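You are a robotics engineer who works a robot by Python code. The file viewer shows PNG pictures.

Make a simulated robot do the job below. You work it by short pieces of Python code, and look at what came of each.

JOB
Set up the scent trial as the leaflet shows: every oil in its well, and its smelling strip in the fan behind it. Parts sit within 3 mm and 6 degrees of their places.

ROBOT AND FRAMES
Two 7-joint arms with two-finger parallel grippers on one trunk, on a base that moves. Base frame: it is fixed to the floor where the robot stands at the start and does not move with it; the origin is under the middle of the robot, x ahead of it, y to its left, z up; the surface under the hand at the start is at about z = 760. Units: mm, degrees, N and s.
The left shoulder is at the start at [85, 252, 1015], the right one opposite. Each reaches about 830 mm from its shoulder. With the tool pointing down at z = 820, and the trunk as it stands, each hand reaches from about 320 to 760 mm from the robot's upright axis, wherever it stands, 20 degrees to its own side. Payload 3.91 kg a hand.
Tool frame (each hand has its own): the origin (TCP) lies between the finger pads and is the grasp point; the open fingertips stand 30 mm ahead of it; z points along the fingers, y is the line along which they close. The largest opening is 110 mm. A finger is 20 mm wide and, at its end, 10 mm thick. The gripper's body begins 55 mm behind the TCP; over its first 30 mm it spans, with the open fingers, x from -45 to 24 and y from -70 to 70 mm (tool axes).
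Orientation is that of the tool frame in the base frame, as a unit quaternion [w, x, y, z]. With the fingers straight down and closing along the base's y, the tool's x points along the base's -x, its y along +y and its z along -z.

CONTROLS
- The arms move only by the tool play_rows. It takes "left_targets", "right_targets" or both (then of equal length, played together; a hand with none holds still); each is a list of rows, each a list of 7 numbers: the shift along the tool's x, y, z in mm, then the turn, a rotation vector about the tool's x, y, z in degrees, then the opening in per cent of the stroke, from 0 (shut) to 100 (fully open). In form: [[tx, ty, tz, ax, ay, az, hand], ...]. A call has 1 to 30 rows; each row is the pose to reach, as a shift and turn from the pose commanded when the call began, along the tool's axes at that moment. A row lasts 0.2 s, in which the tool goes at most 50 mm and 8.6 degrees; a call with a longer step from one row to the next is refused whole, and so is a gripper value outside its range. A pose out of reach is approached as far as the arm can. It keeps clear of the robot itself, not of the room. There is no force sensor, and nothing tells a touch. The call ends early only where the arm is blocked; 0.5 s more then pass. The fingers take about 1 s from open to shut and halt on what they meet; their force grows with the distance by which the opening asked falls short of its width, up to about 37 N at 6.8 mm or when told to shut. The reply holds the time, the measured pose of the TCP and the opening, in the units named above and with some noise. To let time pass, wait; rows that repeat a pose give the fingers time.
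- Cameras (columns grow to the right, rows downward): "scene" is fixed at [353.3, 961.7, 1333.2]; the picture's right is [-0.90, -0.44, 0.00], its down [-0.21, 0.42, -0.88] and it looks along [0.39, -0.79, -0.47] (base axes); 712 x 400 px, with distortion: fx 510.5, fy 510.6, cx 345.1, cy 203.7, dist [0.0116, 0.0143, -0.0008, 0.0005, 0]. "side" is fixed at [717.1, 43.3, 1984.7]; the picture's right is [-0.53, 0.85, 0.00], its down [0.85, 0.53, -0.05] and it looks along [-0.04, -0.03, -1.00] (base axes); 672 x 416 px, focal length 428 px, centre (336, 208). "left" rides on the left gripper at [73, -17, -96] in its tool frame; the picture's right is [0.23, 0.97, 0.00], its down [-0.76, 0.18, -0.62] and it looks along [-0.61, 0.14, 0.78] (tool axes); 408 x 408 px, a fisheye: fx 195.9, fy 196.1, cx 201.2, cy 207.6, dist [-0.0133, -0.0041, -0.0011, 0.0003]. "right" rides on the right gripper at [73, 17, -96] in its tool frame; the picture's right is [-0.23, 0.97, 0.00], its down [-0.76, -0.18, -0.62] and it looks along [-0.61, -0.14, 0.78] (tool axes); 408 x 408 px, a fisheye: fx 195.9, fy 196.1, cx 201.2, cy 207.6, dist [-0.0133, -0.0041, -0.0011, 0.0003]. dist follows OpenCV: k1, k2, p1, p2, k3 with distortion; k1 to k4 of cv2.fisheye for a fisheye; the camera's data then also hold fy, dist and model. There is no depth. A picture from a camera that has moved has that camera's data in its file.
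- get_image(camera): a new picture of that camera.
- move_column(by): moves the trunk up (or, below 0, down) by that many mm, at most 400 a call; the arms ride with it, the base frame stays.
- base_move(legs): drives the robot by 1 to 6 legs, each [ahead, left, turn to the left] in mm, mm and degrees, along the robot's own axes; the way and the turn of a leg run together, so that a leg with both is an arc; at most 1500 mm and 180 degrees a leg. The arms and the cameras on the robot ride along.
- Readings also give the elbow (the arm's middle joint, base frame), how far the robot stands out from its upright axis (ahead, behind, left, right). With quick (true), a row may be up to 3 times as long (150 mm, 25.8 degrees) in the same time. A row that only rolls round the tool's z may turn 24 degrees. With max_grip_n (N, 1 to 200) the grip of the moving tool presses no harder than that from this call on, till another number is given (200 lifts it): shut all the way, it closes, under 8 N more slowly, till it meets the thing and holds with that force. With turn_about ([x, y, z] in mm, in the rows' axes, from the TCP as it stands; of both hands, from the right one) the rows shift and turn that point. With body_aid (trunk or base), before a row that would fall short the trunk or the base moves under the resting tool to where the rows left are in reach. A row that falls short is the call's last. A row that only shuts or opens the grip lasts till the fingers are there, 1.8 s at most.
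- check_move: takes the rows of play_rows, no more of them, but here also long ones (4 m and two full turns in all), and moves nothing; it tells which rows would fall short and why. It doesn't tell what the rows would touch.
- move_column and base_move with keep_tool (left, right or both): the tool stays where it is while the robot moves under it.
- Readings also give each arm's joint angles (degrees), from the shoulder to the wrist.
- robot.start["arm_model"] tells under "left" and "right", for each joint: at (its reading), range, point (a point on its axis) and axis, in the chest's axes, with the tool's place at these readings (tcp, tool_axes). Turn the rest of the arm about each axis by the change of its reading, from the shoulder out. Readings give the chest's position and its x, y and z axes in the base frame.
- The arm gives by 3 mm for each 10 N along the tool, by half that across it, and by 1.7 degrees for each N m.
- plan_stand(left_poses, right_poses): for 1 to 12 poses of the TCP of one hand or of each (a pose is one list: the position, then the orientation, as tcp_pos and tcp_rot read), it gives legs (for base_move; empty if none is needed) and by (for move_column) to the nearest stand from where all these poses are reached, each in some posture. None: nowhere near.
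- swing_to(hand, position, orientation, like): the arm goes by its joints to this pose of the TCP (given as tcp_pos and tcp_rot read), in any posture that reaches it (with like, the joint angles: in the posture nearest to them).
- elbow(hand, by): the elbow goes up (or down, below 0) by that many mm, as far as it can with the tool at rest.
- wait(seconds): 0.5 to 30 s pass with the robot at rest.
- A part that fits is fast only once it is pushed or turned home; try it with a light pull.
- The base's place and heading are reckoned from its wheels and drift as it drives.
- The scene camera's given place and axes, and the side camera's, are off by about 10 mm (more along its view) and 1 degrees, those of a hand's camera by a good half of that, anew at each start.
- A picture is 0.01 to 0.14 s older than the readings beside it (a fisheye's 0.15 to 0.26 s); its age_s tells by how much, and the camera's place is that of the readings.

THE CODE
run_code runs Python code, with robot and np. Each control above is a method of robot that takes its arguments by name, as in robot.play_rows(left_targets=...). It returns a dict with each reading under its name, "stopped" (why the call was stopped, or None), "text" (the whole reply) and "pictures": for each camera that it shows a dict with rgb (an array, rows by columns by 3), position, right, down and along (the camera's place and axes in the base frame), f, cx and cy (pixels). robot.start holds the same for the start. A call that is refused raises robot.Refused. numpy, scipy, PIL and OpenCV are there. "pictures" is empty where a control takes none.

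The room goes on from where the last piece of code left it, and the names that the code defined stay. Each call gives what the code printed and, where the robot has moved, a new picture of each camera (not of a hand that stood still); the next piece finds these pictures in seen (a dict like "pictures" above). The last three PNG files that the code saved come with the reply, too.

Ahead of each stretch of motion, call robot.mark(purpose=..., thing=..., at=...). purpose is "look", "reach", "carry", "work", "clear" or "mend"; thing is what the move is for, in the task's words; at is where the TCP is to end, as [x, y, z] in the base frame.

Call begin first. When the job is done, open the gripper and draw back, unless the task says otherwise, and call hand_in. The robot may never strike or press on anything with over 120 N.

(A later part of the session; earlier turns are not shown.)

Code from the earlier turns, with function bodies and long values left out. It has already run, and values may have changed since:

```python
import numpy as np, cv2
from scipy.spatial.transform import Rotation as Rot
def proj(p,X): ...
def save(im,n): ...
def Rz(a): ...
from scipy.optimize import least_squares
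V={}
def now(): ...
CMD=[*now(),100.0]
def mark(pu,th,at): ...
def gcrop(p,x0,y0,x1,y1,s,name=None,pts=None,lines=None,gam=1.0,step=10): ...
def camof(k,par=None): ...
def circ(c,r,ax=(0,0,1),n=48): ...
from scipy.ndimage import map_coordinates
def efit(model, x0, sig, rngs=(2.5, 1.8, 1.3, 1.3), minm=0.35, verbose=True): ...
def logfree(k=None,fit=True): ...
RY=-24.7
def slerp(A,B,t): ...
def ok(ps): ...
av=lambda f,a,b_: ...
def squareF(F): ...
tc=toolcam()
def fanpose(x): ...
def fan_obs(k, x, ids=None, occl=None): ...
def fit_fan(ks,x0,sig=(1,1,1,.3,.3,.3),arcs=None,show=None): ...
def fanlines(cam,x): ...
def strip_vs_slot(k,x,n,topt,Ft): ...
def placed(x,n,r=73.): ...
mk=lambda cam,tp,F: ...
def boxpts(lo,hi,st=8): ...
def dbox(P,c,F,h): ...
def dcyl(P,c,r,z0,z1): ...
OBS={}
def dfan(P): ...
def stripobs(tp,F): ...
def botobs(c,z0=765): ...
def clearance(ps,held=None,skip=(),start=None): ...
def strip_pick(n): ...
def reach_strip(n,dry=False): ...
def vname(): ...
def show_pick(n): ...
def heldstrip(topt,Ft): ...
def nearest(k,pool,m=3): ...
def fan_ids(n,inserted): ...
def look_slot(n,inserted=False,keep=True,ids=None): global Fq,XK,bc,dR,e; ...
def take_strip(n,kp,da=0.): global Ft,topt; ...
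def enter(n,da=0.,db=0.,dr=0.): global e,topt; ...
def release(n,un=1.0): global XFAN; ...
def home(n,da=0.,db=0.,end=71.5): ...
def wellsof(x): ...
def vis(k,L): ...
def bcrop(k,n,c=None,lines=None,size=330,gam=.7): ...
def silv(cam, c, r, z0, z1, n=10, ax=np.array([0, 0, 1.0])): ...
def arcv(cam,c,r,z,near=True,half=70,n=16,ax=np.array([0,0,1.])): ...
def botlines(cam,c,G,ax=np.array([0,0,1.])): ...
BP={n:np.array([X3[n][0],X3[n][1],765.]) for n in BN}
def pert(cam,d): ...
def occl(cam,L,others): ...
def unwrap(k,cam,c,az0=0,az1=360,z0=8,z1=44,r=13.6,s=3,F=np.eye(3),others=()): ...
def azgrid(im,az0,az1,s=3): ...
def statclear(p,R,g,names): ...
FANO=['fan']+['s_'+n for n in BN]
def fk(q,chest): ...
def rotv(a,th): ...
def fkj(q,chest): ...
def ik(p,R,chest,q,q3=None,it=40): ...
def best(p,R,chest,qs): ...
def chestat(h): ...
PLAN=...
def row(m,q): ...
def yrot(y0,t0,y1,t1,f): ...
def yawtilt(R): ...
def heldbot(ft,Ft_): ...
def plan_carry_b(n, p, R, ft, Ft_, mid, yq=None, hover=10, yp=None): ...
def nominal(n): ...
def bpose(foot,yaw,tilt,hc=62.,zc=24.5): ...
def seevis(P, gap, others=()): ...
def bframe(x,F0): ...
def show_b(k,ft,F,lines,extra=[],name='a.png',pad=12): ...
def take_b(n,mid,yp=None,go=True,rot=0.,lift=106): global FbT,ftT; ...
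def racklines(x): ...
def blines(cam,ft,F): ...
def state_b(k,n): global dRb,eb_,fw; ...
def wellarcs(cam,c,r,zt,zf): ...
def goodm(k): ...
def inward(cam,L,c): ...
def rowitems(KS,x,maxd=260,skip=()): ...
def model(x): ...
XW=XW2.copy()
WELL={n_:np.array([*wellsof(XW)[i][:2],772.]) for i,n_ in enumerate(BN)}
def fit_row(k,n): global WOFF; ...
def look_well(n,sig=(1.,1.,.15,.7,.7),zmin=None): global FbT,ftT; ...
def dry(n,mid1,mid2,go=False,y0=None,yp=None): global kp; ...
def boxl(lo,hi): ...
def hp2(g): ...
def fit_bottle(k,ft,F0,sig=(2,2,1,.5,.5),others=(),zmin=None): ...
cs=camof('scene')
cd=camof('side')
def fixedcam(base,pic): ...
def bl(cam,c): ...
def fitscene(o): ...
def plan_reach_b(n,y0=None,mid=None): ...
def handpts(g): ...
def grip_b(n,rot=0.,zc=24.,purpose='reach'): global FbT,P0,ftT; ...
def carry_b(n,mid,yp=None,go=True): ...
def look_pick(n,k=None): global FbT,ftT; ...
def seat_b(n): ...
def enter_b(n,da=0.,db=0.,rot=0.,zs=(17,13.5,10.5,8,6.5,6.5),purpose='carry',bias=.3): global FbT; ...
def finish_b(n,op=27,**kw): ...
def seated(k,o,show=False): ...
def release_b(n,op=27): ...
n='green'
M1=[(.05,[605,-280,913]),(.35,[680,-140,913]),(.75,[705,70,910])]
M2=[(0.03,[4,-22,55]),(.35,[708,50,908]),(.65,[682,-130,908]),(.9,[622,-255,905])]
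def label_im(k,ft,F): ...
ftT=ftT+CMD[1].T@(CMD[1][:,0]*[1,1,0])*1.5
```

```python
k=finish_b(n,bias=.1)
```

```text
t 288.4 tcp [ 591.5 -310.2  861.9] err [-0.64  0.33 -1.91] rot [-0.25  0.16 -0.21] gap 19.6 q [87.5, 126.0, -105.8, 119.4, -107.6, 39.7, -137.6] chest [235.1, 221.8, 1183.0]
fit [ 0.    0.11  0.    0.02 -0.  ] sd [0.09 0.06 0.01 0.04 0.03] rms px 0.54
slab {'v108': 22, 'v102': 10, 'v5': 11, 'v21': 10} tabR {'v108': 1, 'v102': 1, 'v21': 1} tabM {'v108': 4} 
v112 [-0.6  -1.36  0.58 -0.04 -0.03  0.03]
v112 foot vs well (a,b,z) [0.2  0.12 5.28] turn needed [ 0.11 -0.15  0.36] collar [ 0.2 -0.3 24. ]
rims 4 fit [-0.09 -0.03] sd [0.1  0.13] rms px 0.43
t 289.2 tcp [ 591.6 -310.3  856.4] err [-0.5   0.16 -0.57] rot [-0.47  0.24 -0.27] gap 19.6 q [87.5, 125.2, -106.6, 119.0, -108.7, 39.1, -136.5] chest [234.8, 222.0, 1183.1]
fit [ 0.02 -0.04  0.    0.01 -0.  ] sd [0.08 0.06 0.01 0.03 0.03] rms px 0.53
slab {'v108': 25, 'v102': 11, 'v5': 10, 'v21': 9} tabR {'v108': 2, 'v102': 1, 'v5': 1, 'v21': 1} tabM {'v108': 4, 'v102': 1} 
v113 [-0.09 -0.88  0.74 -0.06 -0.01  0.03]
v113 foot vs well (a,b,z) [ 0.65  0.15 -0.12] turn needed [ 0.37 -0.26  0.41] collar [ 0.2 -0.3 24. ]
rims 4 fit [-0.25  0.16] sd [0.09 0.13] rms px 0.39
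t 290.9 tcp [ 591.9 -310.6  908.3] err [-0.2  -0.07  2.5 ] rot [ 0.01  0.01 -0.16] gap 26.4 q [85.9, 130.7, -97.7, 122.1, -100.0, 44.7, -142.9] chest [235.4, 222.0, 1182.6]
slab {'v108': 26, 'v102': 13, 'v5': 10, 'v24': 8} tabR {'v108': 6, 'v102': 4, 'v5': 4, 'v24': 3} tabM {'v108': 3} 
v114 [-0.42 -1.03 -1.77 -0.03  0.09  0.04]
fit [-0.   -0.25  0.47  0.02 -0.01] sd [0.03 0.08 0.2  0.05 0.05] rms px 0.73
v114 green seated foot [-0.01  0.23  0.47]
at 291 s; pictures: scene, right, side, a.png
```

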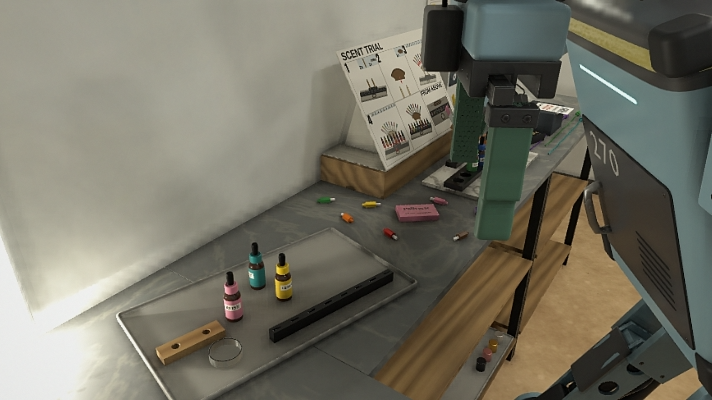

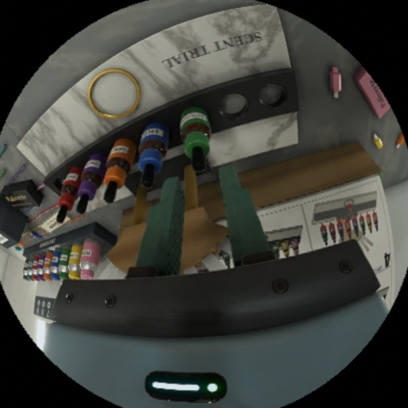

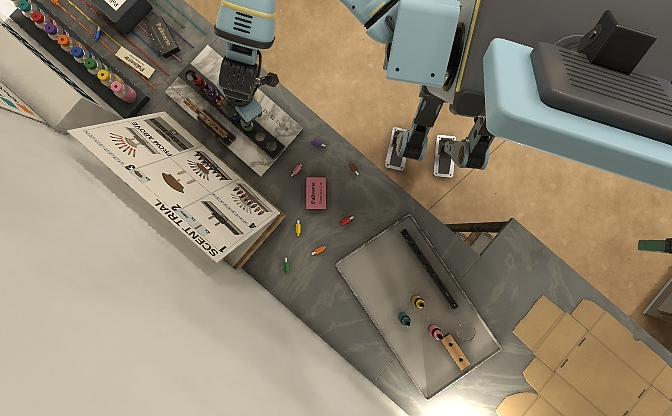

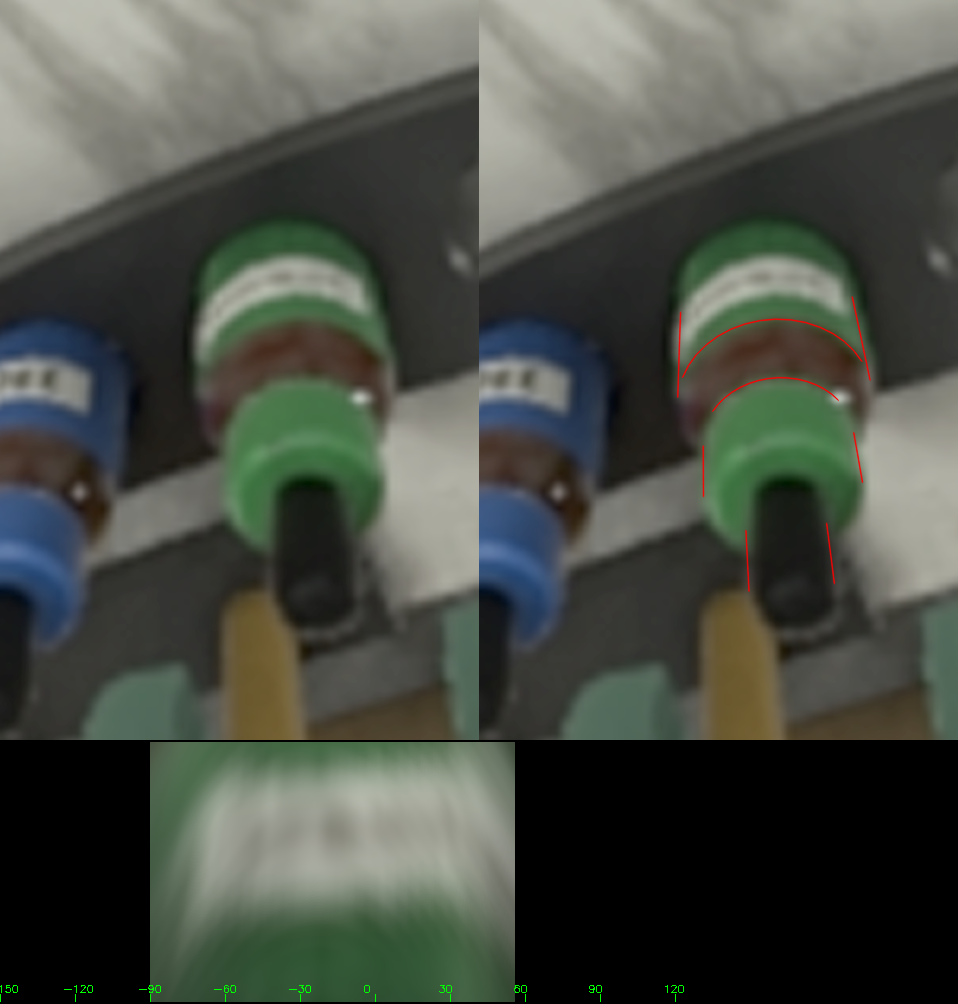

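```python
n='yellow'; PLAN[n]=(-20,15)
M1=[(.05,[625,-240,913]),(.35,[682,-120,913]),(.75,[740,160,910])]
M2=[(0.03,[-4,-24,55]),(.35,[730,110,908]),(.65,[685,-110,908]),(.9,[636,-215,905])]
r_=dry(n,M1,M2,go=True)
```

```text
20 [764. 351. 850.] every row is in reach {'b_yellow': 3.9, 'b_green': 11.3, 'b_blue': 27.7, 's_pink': 32.9, 's_yellow': 33.1}
21 [ 598. -268.  882.] every row is in reach {'b_green': 5.9, 's_pink': 33.5, 'b_teal': 35.6, 's_yellow': 38.3, 'rack': 40.8} {'held/rack': 11.7, 'held/b_green': 15.1, 'b_green': 16.3, 'held/b_teal': 32.0, 's_pink': 33.5}
t 295.2 tcp [764.3 350.  850. ] err [ 0.75 -1.13 -0.52] rot [-0.09 -0.05 -0.01] gap 33.3 q [94.0, 14.1, -86.1, 75.7, -122.1, 88.6, -75.1] chest [235.4, 221.8, 1182.9]
chain fix [-0.03 -0.01 -0.01] [ 0.1 -0.2 -0.3] left [ 0.6 -0.9 -0.2]
fit [-2.85  0.35 -1.17 -0.03  0.04] sd [0.33 0.12 0.45 0.05 0.06] rms px 0.46
v115 picture height lag 4.2 collar centre in tool [-1.79  0.99 24.55]
at 295 s; pictures: scene, right, side, a.png
```

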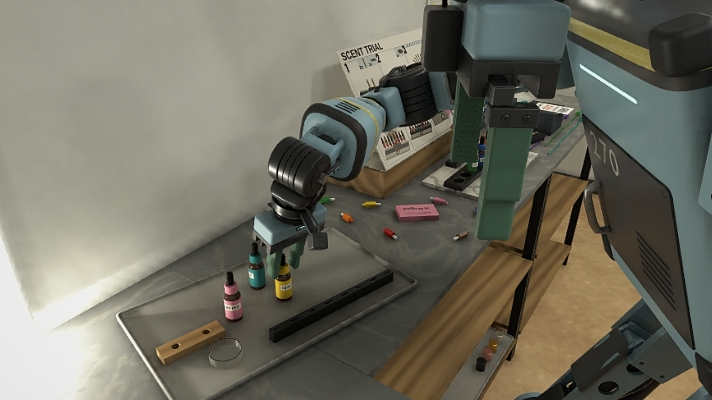

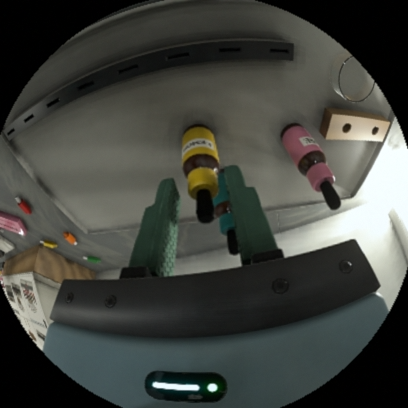

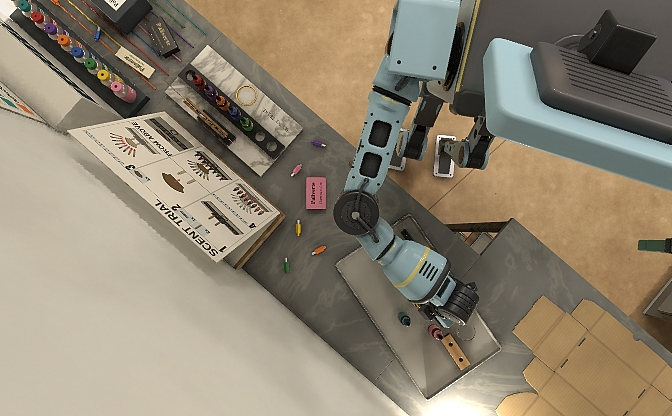

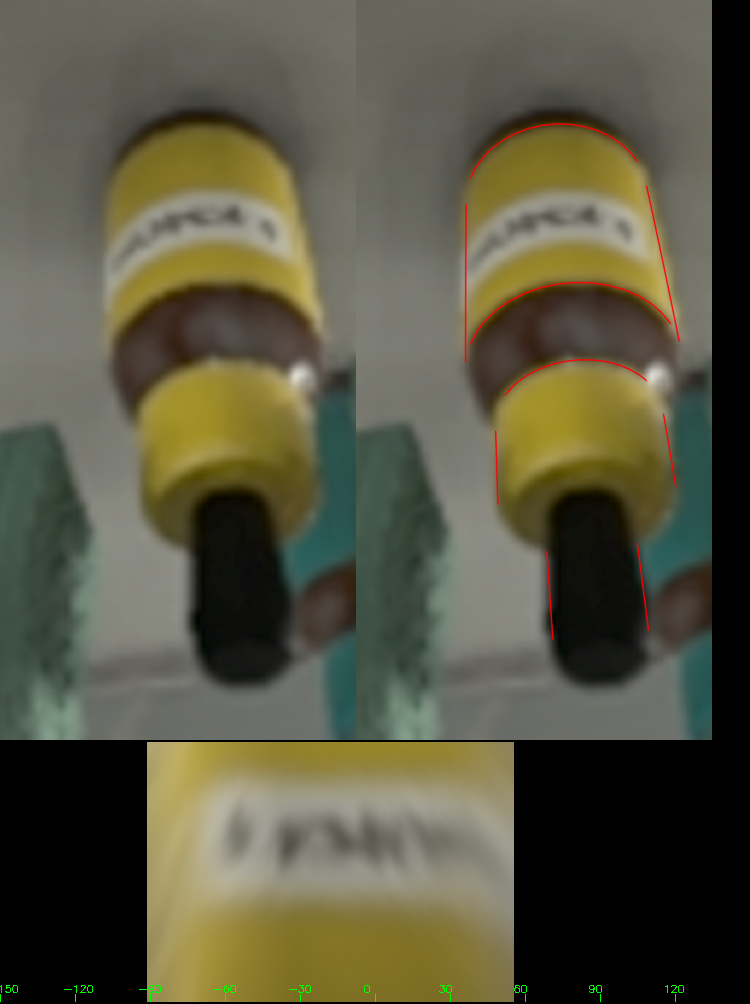

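```python
ftT=ftT+CMD[1].T@(CMD[1][:,0]*[1,1,0])*1.5
if grip_b(n,0) and carry_b(n,M2): logfree(); kh=look_well(n,(1,1,.15,.4,.4))
```

```text
t 296.0 tcp [762.9 351.1 850.2] err [-1.38 -0.58  0.06] rot [-0.04 -0.06 -0.08] gap 19.6 q [94.0, 14.0, -86.1, 75.6, -122.1, 88.7, -75.0] chest [235.2, 221.9, 1182.9]
t 297.0 tcp [762.3 350.1 875.3] err [-1.97 -1.49  1.17] rot [ 0.03 -0.1  -0.02] gap 19.6 q [95.9, 14.7, -85.0, 77.6, -120.6, 91.0, -74.8] chest [235.2, 221.8, 1182.9]
fit [-0.61  0.05  0.   -0.42  0.89] sd [0.09 0.06 0.03 0.11 0.18] rms px 0.45
v116 collar [-0.7  0.1 24.2] tilt change [-0.4  0.9  0. ]
19 -20 every row is in reach {'held/rack': 9.2, 'b_green': 14.5, 'held/b_green': 15.1, 'held/b_teal': 30.1, 's_pink': 33.1}
t 301.3 tcp [ 595.2 -268.4  879.7] err [-2.34 -0.42  0.45] rot [ 0.21 -0.1   0.17] gap 19.6 q [83.9, 125.2, -100.1, 127.2, -112.6, 44.2, -125.0] chest [235.1, 221.9, 1183.1]
chain fix [-0.   -0.    0.01] [-0.  -0.   0.1] left [-2.3 -0.4  0.3]
fit [ 0.1   0.16  0.    0.4  -0.56] sd [0.09 0.06 0.02 0.13 0.19] rms px 0.48
slab {'v114': 24, 'v108': 21, 'v5': 9, 'v102': 12} tabR {'v114': 2, 'v108': 2, 'v5': 1, 'v102': 2} tabM {'v114': 7, 'v108': 3, 'v5': 1, 'v102': 1} 
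v117 [ 0.23 -0.08 -0.14 -0.06  0.07  0.04]
v117 foot vs well (a,b,z) [-2.73 -1.22 22.28] turn needed [ 0.15 -0.59 -0.21] collar [-0.6 -0.1 24.2]
rims 2 fit [-0.02  0.14] sd [0.14 0.2 ] rms px 0.38
at 301 s; pictures: scene, right, side, a.png
```

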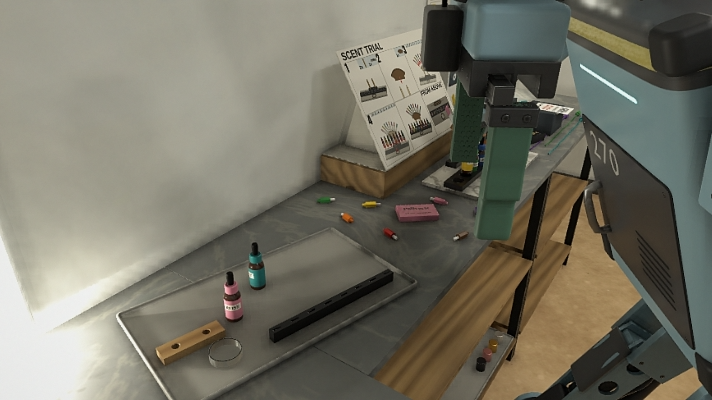

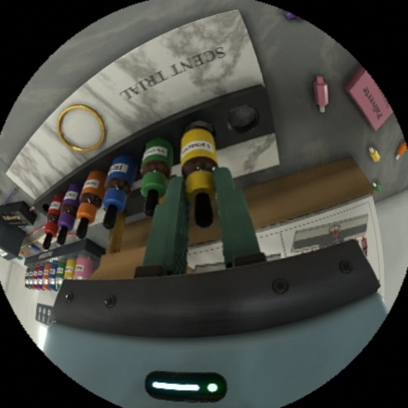

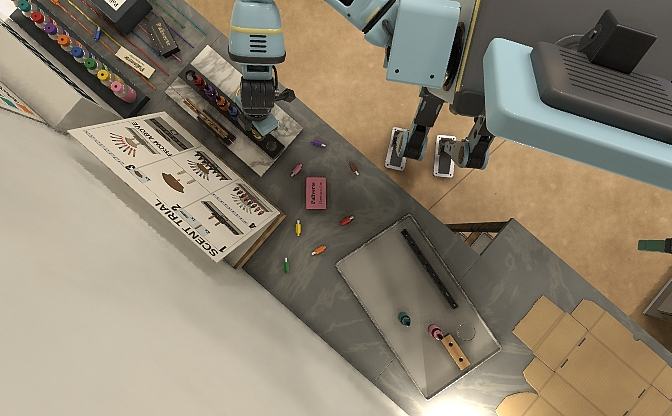

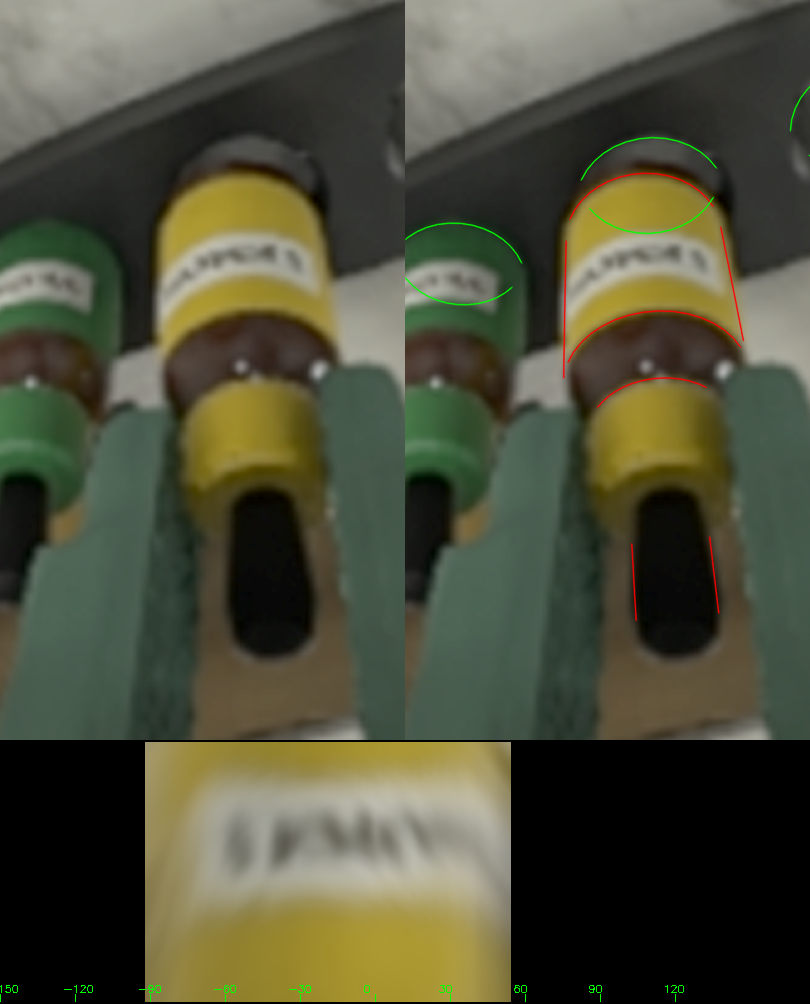

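```python
k=finish_b(n,bias=.3)
```

```text
t 302.8 tcp [ 598.4 -267.5  862.8] err [-0.84 -0.29 -0.79] rot [-0.01  0.21 -0.22] gap 19.6 q [84.2, 122.8, -102.7, 126.0, -116.1, 42.8, -121.4] chest [234.9, 221.8, 1183.1]
fit [ 0.06  0.04  0.    0.01 -0.01] sd [0.08 0.07 0.02 0.03 0.03] rms px 0.55
slab {'v114': 25, 'v108': 20, 'v5': 8, 'v102': 11} tabR {} tabM {'v114': 5, 'v108': 3} 
v118 [-0.4   0.63  1.4  -0.1   0.06  0.05]
v118 foot vs well (a,b,z) [-0.01  0.56  6.96] turn needed [ 0.26 -0.3   0.38] collar [-0.5 -0.2 24.2]
rims 2 fit [-0.16  0.  ] sd [0.13 0.22] rms px 0.33
t 303.7 tcp [ 597.9 -265.7  857.8] err [-1.41  1.59  2.74] rot [ 0.03  0.2  -0.2 ] gap 19.6 q [84.2, 122.1, -103.8, 125.5, -117.4, 42.0, -120.4] chest [232.8, 222.1, 1183.5]
fit [-0.01 -0.03  0.    0.   -0.  ] sd [0.08 0.06 0.02 0.03 0.03] rms px 0.52
slab {'v114': 28, 'v108': 24, 'v5': 11, 'v102': 11} tabR {'v114': 1, 'v108': 1} tabM {'v114': 6, 'v108': 3, 'v5': 1, 'v102': 1} 
v119 [ 0.16 -0.79 -0.44 -0.12  0.08  0.06]
v119 foot vs well (a,b,z) [-0.13  1.06  0.08] turn needed [ 0.25 -0.33  0.33] collar [-0.5 -0.1 24.2]
rims 2 fit [-0.33  0.38] sd [0.13 0.19] rms px 0.35
t 305.3 tcp [ 598.  -266.2  903.9] err [-1.29  1.09  0.04] rot [-0.07  0.12 -0.18] gap 26.8 q [83.0, 127.7, -95.1, 128.8, -108.2, 46.6, -127.0] chest [234.9, 222.9, 1181.0]
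slab {'v114': 28, 'v108': 24, 'v5': 8, 'v102': 10} tabR {'v114': 4, 'v108': 4, 'v5': 2, 'v102': 3} tabM {'v114': 10, 'v108': 2} 
v120 [ 0.57 -1.25 -2.58  0.06 -0.    0.04]
fit [-0.01 -0.79 -0.1   0.04 -0.01] sd [0.03 0.07 0.18 0.06 0.05] rms px 1.2
v120 yellow seated foot [-0.01  0.75 -0.1 ]
at 305 s; pictures: scene, right, side, a.png
```

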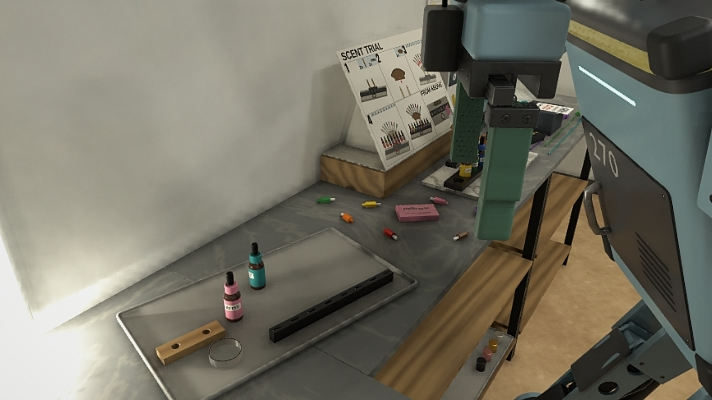

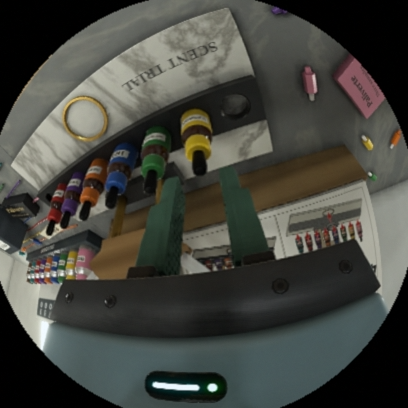

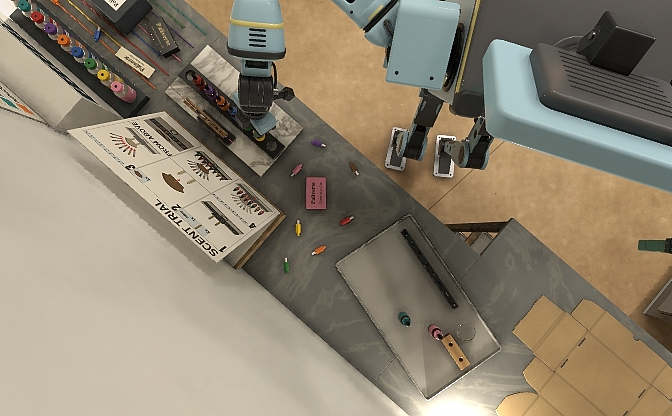

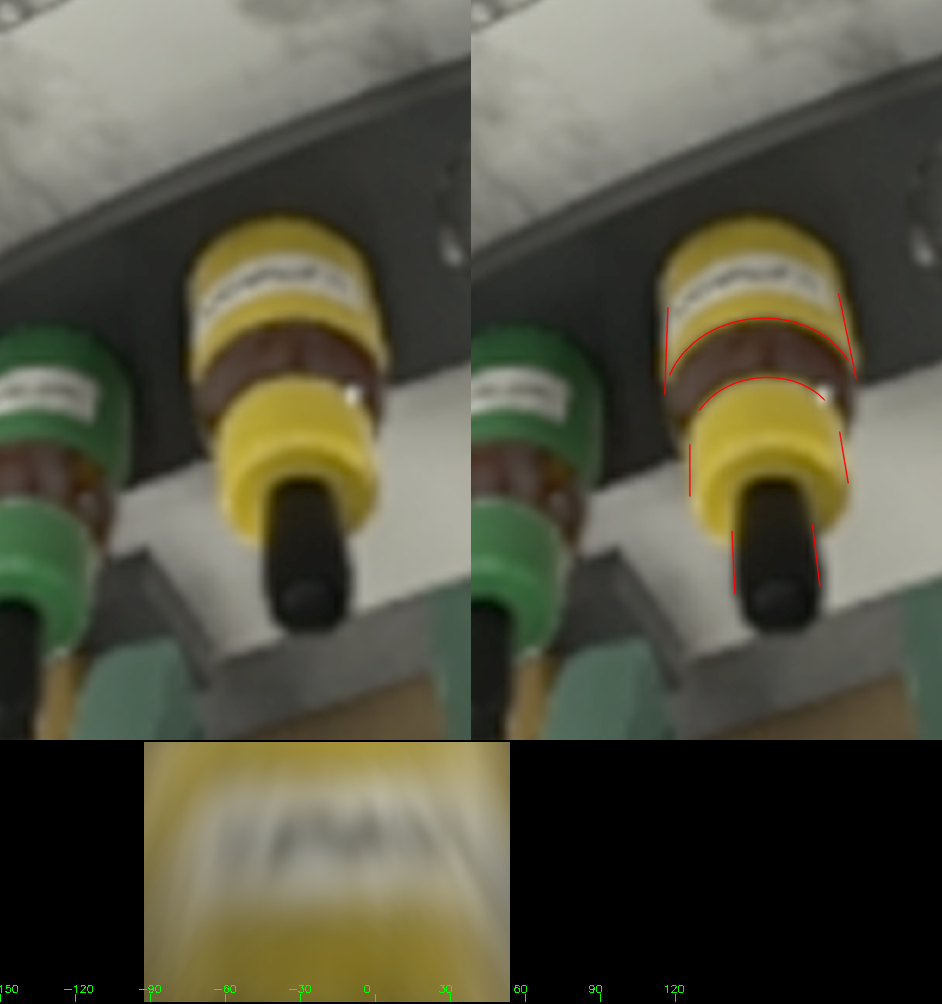

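```python
def neigh(n,y,t,o,g=27):
    p,R=bpose(WELL[n],y,t); return OBS['b_'+o](handpts(g)@R.T+p).min()
for h in(160,125,100):
    ch=chestat(h); print('h',h)
    for yq,t in[(0,15),(10,15),(20,15),(10,22),(20,22),(30,22)]:
        m1,q1,_=best(*bpose(BP['pink'],yq-50,t),ch,[95,0,-85,50,-105,80,-60]); m2,q2,_=best(*bpose(WELL['pink']+[0,0,50],yq,t),ch,[84,122,-100,125,-115,42,-140])
        print('  pink',yq,t,row(m1,q1),'|',row(m2,q2),'nb',round(neigh('pink',yq,t,'yellow'),1),'fan',int(statclear(*bpose(WELL['pink'],yq,t),28,FANO)))
```

```text
h 160
  pink 0 15 -99 [0, 0, 0, 0, 0, 0, 0] |  11 [31, 132, -70, 132, -120, 12, -115] nb 5.0 fan 41
  pink 10 15 -99 [0, 0, 0, 0, 0, 0, 0] |  13 [28, 132, -70, 131, -108, 6, -137] nb 4.3 fan 35
  pink 20 15   6 [99, -16, -90, 18, -113, 78, -89] |   0 [52, 128, -80, 129, -89, 22, -172] nb 4.5 fan 24
  pink 10 22 -99 [0, 0, 0, 0, 0, 0, 0] |  11 [41, 131, -80, 133, -145, 8, -107] nb 4.3 fan 45
  pink 20 22   7 [98, -16, -90, 24, -122, 80, -83] |  13 [39, 131, -80, 130, -105, 2, -156] nb 3.8 fan 33
  pink 30 22  14 [98, -9, -90, 37, -124, 80, -87] |   9 [8, 136, -70, 127, -99, -23, -163] nb 1.8 fan 23
h 125
  pink 0 15 -99 [0, 0, 0, 0, 0, 0, 0] |   9 [65, 133, -80, 134, -96, 33, -146] nb 5.0 fan 41
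  pink 10 15   9 [105, -13, -90, 25, -111, 85, -77] |   9 [63, 133, -80, 133, -89, 30, -163] nb 4.3 fan 35
  pink 20 15  14 [105, -9, -90, 35, -112, 84, -82] |  -6 [89, 132, -90, 131, -90, 48, -178] nb 4.5 fan 24
  pink 10 22   6 [102, -16, -80, 24, -130, 88, -76] |   9 [47, 137, -80, 135, -103, 8, -148] nb 4.3 fan 45
  pink 20 22  13 [104, -10, -90, 38, -120, 86, -78] | -10 [77, 135, -90, 132, -87, 29, -182] nb 3.8 fan 33
  pink 30 22  18 [104, -5, -90, 46, -121, 85, -83] | -25 [110, 137, -100, 129, -89, 56, -197] nb 1.8 fan 23
h 100
  pink 0 15   8 [109, -15, -90, 23, -109, 89, -68] |   8 [132, 136, -100, 135, -103, 84, -158] nb 5.0 fan 41
  pink 10 15  13 [109, -9, -90, 34, -110, 88, -73] |   4 [103, 135, -90, 134, -93, 61, -167] nb 4.3 fan 35
  pink 20 15  17 [109, -6, -90, 41, -111, 87, -79] |  -8 [103, 135, -90, 132, -89, 61, -180] nb 4.5 fan 24
  pink 10 22  10 [108, -12, -90, 33, -117, 91, -71] |   3 [92, 139, -90, 136, -93, 43, -168] nb 4.3 fan 45
  pink 20 22  15 [108, -7, -90, 44, -119, 89, -75] | -13 [92, 139, -90, 133, -85, 42, -185] nb 3.8 fan 33
  pink 30 22  19 [108, -3, -90, 51, -120, 87, -81] | -25 [134, 141, -100, 130, -93, 78, -198] nb 1.8 fan 23
at 305 s; pictures: none, as the robot has not moved
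```

```python
DP=np.array([771,510.,765])
def dcrop(k,c,r,h,size=440,lines=None,gam=.75):
    cam=camof(k) if k not in('S91','D91') else (cs if k=='S91' else cd); P=np.vstack([circ(c,r+6),circ(c+[0,0,h],r+6)]); uv=proj(cam,P); m=(uv.min(0)+uv.max(0))/2; hh=(uv.max(0)-uv.min(0)).max()/2+2
    im=cv2.resize(gcrop(V[k],m[0]-hh,m[1]-hh,m[0]+hh,m[1]+hh,size/(2*hh),gam=gam,lines=None if lines is None else [proj(cam,l) for l in lines]),(size,size)); cv2.putText(im,k,(3,14),0,.5,(255,255,0),1); return im
ks=['S91','v44','v54','v69','v115','v19']
ims=[dcrop(k,DP,25,15) for k in ks]
save(np.vstack([np.hstack(ims[:3]),np.hstack(ims[3:])]),'a.png')
RP=np.array([523,-368.5,771.5])
ims=[dcrop(k,RP,28,4) for k in ['v21','v99','v105','v111','v117','v79']]
save(np.vstack([np.hstack(ims[:3]),np.hstack(ims[3:])]),'b.png')
```

```text
at 305 s; pictures: a.png, b.png
```

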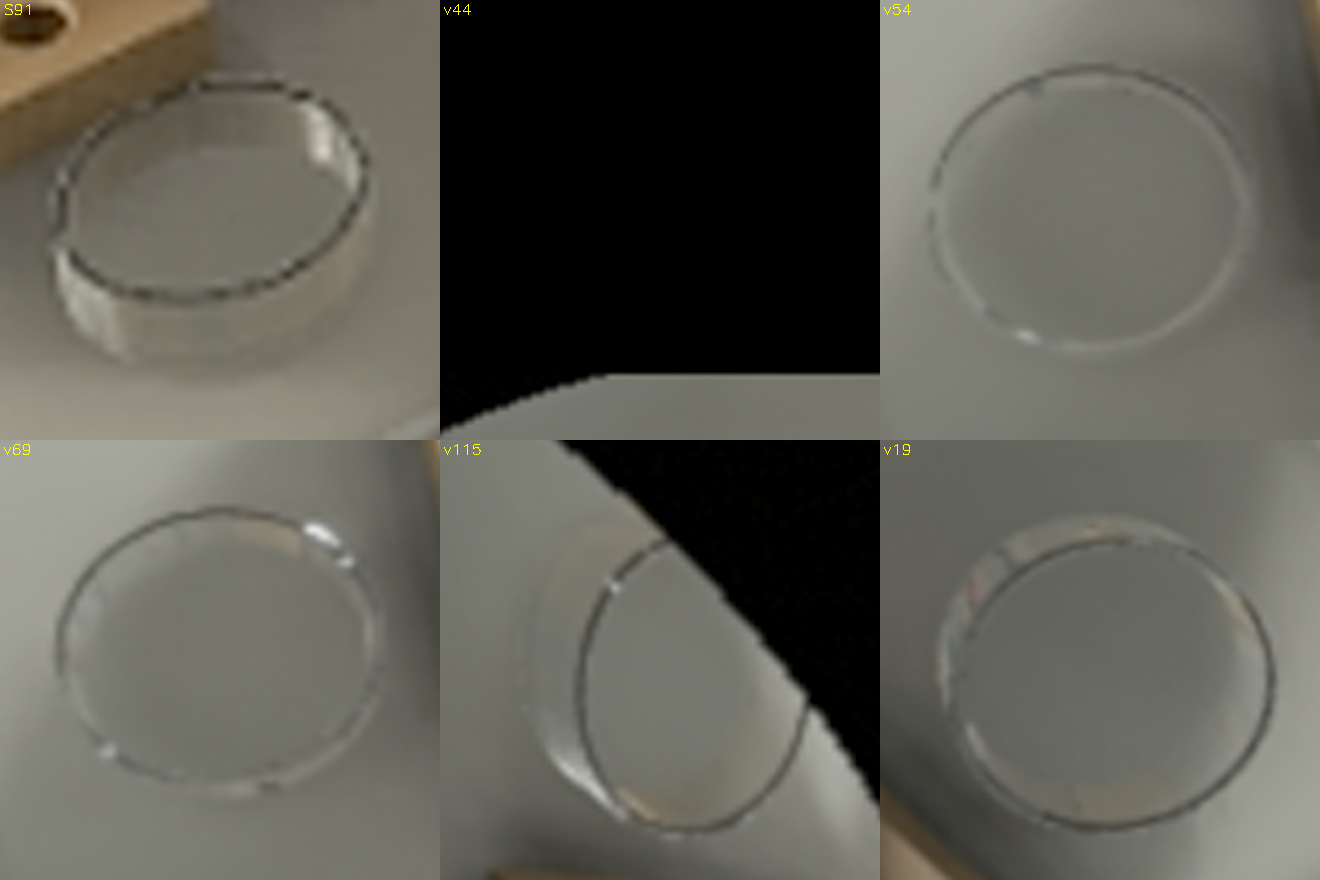

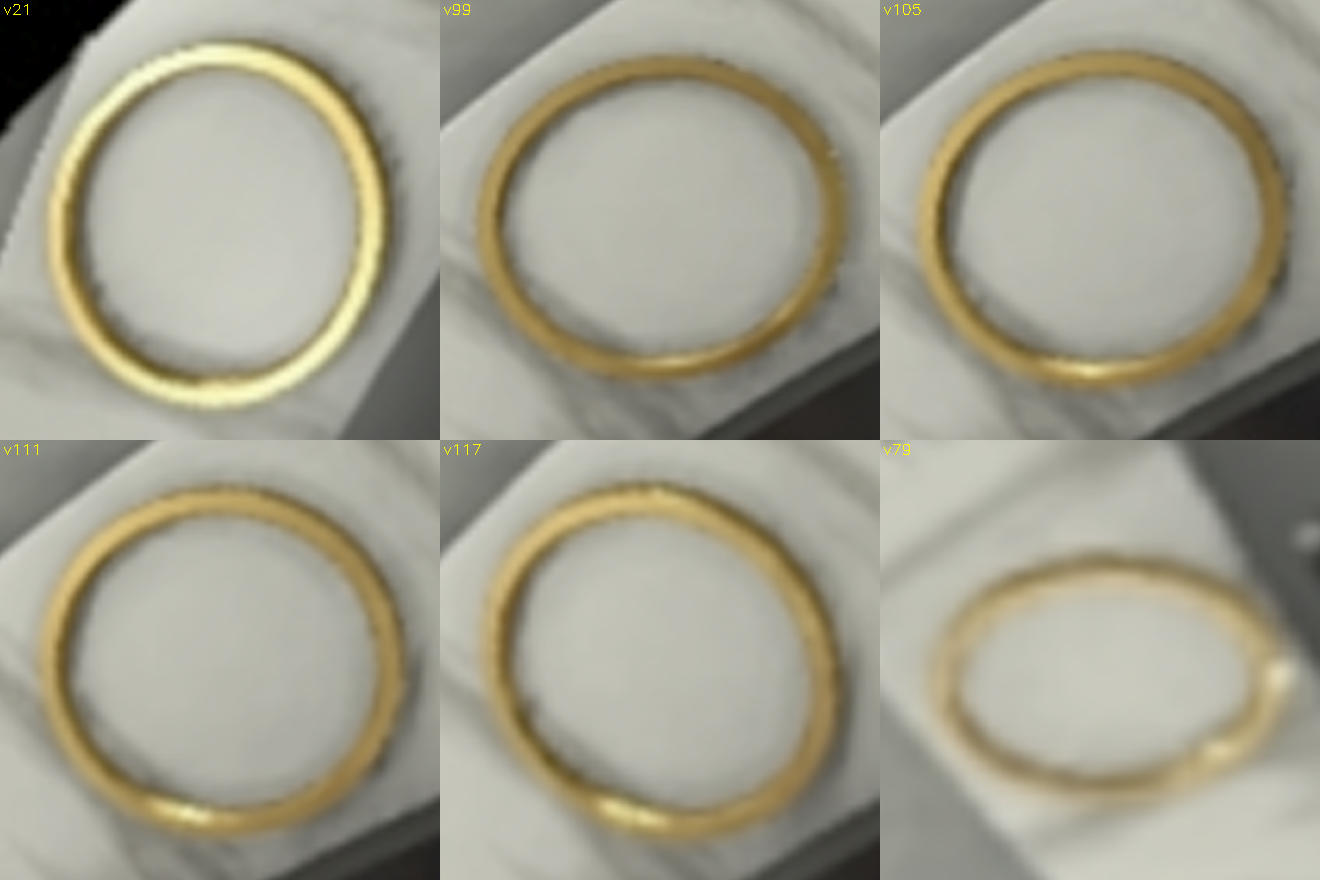

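```python
def torus_sil(cam,c,R_,r,side,n=48):
    t=np.linspace(0,2*np.pi,n); rad=np.c_[np.cos(t),np.sin(t),0*t]; tg=np.c_[-np.sin(t),np.cos(t),0*t]; C=c+R_*rad; d=C-cam['position']; nn=np.cross(tg,d); nn/=np.linalg.norm(nn,axis=1,keepdims=True); nn*=np.sign((nn*rad).sum(1))[:,None]
    return C+side*r*nn
def ringitems(KS,x):
    it=[]
    for k in KS:
        cam=camof(k); g=goodm(k)
        for side in(1,-1):
            L=torus_sil(cam,x[:3],x[3],x[4],side); m=g(L); uv=proj(cam,L); tg=np.gradient(uv,axis=0); nn=np.c_[-tg[:,1],tg[:,0]]; sg=np.sign(np.median((nn*(uv-proj(cam,x[:3]))).sum(1)))*side
            for run in np.split(np.arange(48),np.where(np.diff(m))[0]+1):
                if m[run[0]] and len(run)>=5: it.append((k,cam,side,run,np.array([-.6,-.3,1.])*sg))
    return it
x0=np.r_[523,-368.5,773,27,1.8]; IT=ringitems(['v21','v24','v81','v84','v88','v99','v102','v105','v111','v117'],x0)
XR=efit(lambda x:[(k_,cam,torus_sil(cam,x[:3],x[3],x[4],s_)[run],pol) for k_,cam,s_,run,pol in IT],x0,[2,2,2,2,1],rngs=(3,2,1.3),minm=.2)
print('ring vs row centre',((XR[:3]-XW[:3])@Rz(XW[3])).round(2))
def ridge(p,uv,nrm,rng):
    t=np.arange(-rng-1.5,rng+1.51,.25); S=uv[:,None,:]+t[None,:,None]*nrm[:,None,:]; g=np.sqrt(p['f32'].mean(2)+4); pr=map_coordinates(g,[S[...,1],S[...,0]],order=1,mode='nearest')
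    r=np.minimum(pr[:,:-12],pr[:,12:])-pr[:,6:-6]; tt=t[6:-6]; r2=(pr[:,:-12]+pr[:,12:])/2-pr[:,6:-6]; j=r.argmax(1); i=np.arange(len(uv))
    w=np.clip(r2-.5*r2[i,j][:,None],0,None)*(np.abs(tt[None]-tt[j][:,None])<=1); return (w*tt).sum(1)/(w.sum(1)+1e-9),r[i,j]
def rfit(model,x0,sig,rngs=(3,2,1.3),minm=.25):
    x0=np.array(x0,float); x=x0.copy(); sig=np.array(sig,float)
    for rng in rngs:
        T=[]
        for k_,cam,L in model(x):
            uv=proj(cam,L); tg=np.gradient(uv,axis=0); tg/=np.linalg.norm(tg,axis=1,keepdims=True); nn=np.c_[-tg[:,1],tg[:,0]]; d,m=ridge(V[k_],uv,nn,rng); ins=(np.hypot(uv[:,0]-201,uv[:,1]-207)<205)|(cam.get('model')!='fisheye'); T.append((uv+d[:,None]*nn,nn,np.clip(m/.7,0,1)*(m>minm)*ins))
        f=lambda y:np.concatenate([((proj(it[1],it[2])-q)*nn).sum(1)*w/.3 for it,(q,nn,w) in zip(model(y),T)]+[(y-x0)/sig])
        s=least_squares(f,x,loss='soft_l1',x_scale=sig); x=s.x
    print('rfit',x.round(2),'sd',np.sqrt(np.diag(np.linalg.inv(s.jac.T@s.jac))).round(2),'used',[int((t[2]>0).sum()) for t in T]); return x
CD={'S91':cs,'v69':camof('v69'),'v54':camof('v54'),'v19':camof('v19'),'v115':camof('v115')}
for k_ in CD:
    print(k_,end=' '); rfit(lambda x:[(k_,CD[k_],circ([x[0],x[1],778.5],x[2],n=60))],[771,510,23.5],[4,4,2],rngs=(4,3,2,1.3))
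XD=rfit(lambda x:[(k_,CD[k_],circ(x[:3],x[3],n=60)) for k_ in('S91','v69','v54')],[771,510,778.5,23.5],[3,3,3,2],rngs=(4,3,2,1.3))
ims=[dcrop(k_,DP,25,15,lines=[circ(XD[:3],XD[3]),circ([XD[0],XD[1],764.8],XD[3])]) for k_ in['S91','v69','v115']]+[dcrop(k_,RP,28,4,lines=[torus_sil(camof(k_),XR[:3],XR[3],XR[4],s_) for s_ in(1,-1)]) for k_ in['v21','v105','v117']]
save(np.vstack([np.hstack(ims[:3]),np.hstack(ims[3:])]),'a.png')
```

```text
fit [ 522.52 -368.11  773.21   28.01    2.21] sd [0.02 0.04 0.09 0.02 0.02] rms px 0.33
ring vs row centre [-63.2    0.29 -10.11]
S91 rfit [772.57 510.44  23.94] sd [0.14 0.13 0.09] used [58]
v69 rfit [771.5  511.69  24.14] sd [0.13 0.15 0.12] used [33]
v54 rfit [770.58 512.12  24.18] sd [0.13 0.3  0.24] used [27]
v19 rfit [772.2  511.64  24.11] sd [0.08 0.07 0.05] used [44]
v115 rfit [772.05 509.77  23.8 ] sd [0.14 0.18 0.14] used [29]
rfit [771.18 511.69 780.06  23.85] sd [0.11 0.1  0.14 0.07] used [56, 33, 27]
at 305 s; pictures: a.png
```

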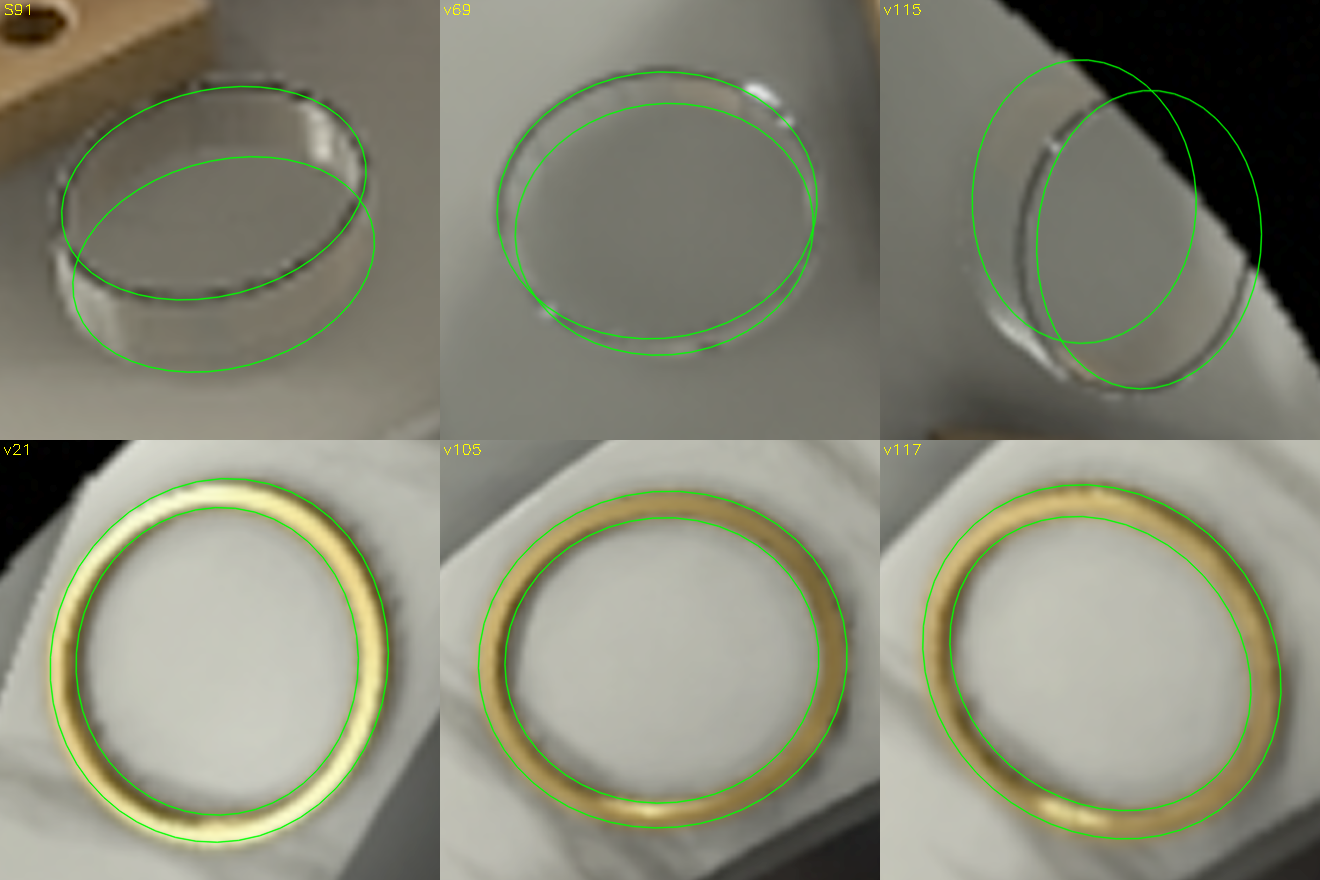

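```python
RING=np.array([XR[0],XR[1],771.5]); DP=np.array([771.6,511.3,764.8])
p_before=now()[0]
mark('reach','pink oil bottle',bpose(BP['pink'],-47,15)[0])
r=robot.move_column(by=-55,keep_tool='right'); LAST=r; print(r['text'])
p_,R_=now(); print((p_-CMD[0]).round(2),(p_before-CMD[0]).round(2),np.degrees(Rot.from_matrix(R_@CMD[1].T).as_rotvec()).round(2))
```

```text
t: 306.8
left_tcp_pos: [417.8, 618.4, 1144.0]
left_tcp_rot: [0.002, -0.194, 0.981, 0.001]
left_finger_gap: 110.1
left_joint angles: [22.4, 130.5, 31.4, 122.0, 135.1, -85.0, 43.9]
left_elbow: [122.5, 713.1, 1338.9]
right_tcp_pos: [598.7, -267.0, 903.5]
right_tcp_rot: [0.124, 0.174, 0.977, -0.025]
right_finger_gap: 26.8
right_joint angles: [85.9, 135.9, -85.6, 131.7, -96.5, 49.9, -135.3]
right_elbow: [288.9, -300.7, 1235.1]
trunk travel left (down, up): [-380.0, 134.0]
robot x, y, heading: [205.1, 206.1, 22.4]
stands out: [407.0, 298.0, 575.0, 638.0]
chest position: [248.8, 228.6, 1126.1]
chest axes: [[0.8126, 0.3338, -0.4778], [-0.38, 0.925, 0.0], [0.4419, 0.1816, 0.8785]]
[-0.86  1.35  0.03] [-1.29  1.09  0.04] [-0.03  0.1  -0.18]
at 307 s; pictures: scene, left, side
```

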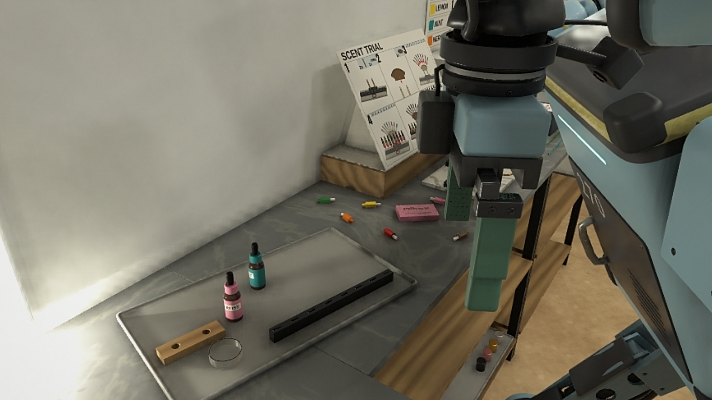

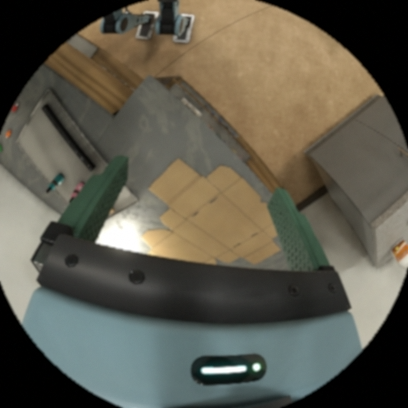

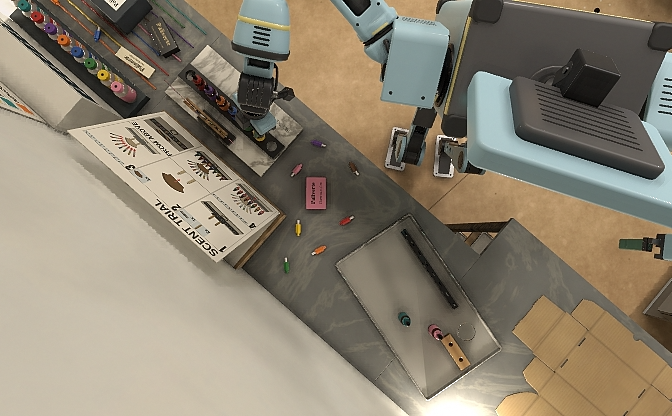

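```python
CH=(np.array(LAST['chest position']),np.array(LAST['chest axes']))
OBS['holder']=lambda P:dbox(P,np.array([835.7,514.5,771]),Rz(RY),[17,52,7.5])
OBS['dish']=lambda P:dcyl(P,DP,25,765,779.5)
n='pink'
M1=[(.05,[645,-205,908]),(.3,[705,-90,908]),(.7,[765,180,910]),(.95,[795,370,908])]
M2=[(0.03,[-22,-18,42]),(.15,[760,330,898]),(.4,[735,100,900]),(.75,[705,-90,900]),(.95,[650,-185,900])]
for yq,t in[(0,15),(6,14),(12,14)]:
    PLAN[n]=(yq,t); print(yq,t); dry(n,M1,M2)
```

```text
0 15
21 [812. 437. 850.] every row is in reach {'b_pink': 3.9, 'b_yellow': 9.0, 'b_teal': 25.3, 'b_green': 25.7, 's_pink': 33.7}
22 [ 605. -227.  882.] every row is in reach {'b_yellow': 3.4, 's_pink': 16.2, 's_yellow': 34.3, 'rack': 40.8, 'b_teal': 42.0} {'held/rack': 11.7, 'b_yellow': 14.0, 'held/b_yellow': 15.1, 's_pink': 16.2, 'held/holder': 17.4}
6 14
21 [812. 436. 851.] every row is in reach {'b_pink': 4.0, 'b_yellow': 9.0, 'b_teal': 25.6, 'b_green': 25.7, 's_pink': 32.9}
22 [ 605. -228.  882.] every row is in reach {'b_yellow': 2.9, 's_pink': 11.8, 's_yellow': 28.6, 'rack': 40.9, 'b_teal': 42.4} {'held/rack': 11.7, 's_pink': 11.8, 'b_yellow': 13.5, 'held/b_yellow': 15.1, 'held/holder': 17.4}
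12 14
21 [812. 435. 851.] every row is in reach {'b_pink': 4.0, 'b_yellow': 9.0, 'b_green': 25.7, 'b_teal': 26.0, 's_pink': 32.3}
22 [ 605. -228.  882.] every row is in reach {'b_yellow': 3.0, 's_pink': 7.2, 's_yellow': 24.4, 'rack': 40.9, 'b_green': 42.0} {'s_pink': 7.2, 'held/rack': 11.7, 'b_yellow': 13.3, 'held/b_yellow': 15.1, 'held/holder': 17.4}
at 307 s; pictures: scene, side
```

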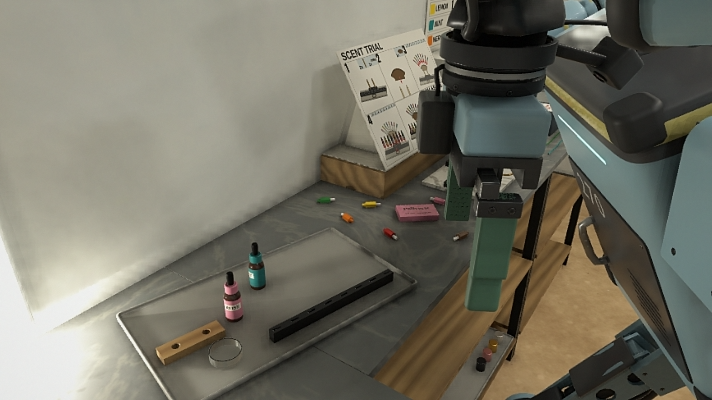

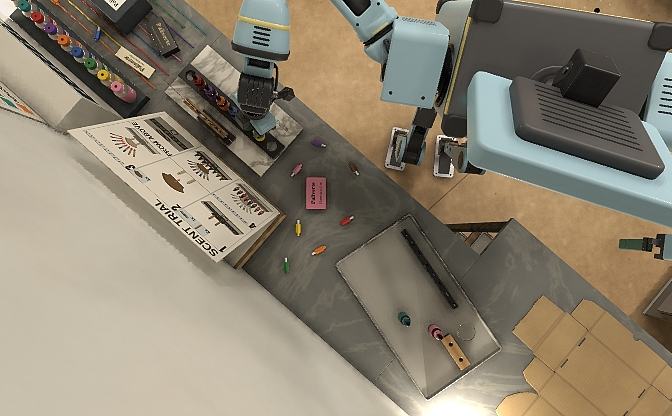

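```python
PLAN[n]=(3,15)
M2=[(0.03,[-22,-18,42]),(.15,[760,330,898]),(.4,[735,100,900]),(.72,[700,-75,900]),(.92,[640,-170,900])]
r_=dry(n,M1,M2,go=True)
```

```text
21 [812. 436. 850.] every row is in reach {'b_pink': 3.9, 'b_yellow': 9.0, 'b_teal': 25.5, 'b_green': 25.7, 's_pink': 33.4}
22 [ 605. -227.  882.] every row is in reach {'b_yellow': 3.1, 's_pink': 29.6, 's_yellow': 40.6, 'rack': 40.8, 'b_teal': 42.0} {'held/rack': 11.7, 'b_yellow': 13.7, 'held/b_yellow': 15.1, 'held/holder': 17.4, 's_pink': 29.6}
t 311.5 tcp [809.8 436.6 850.6] err [-2.15  0.23  0.14] rot [-0.15  0.22  0.06] gap 33.4 q [109.4, -11.4, -86.8, 30.6, -112.7, 90.5, -68.0] chest [248.9, 228.5, 1126.5]
chain fix [0.   0.01 0.02] [-0.2  0.1 -0. ] left [-1.9  0.1  0.2]
fit [-1.63  0.12  1.05 -0.05  0.01] sd [0.33 0.05 0.43 0.06 0.05] rms px 0.4
v121 picture height lag 2.0 collar centre in tool [-3.08  1.04 25.38]
at 312 s; pictures: scene, right, side, a.png
```

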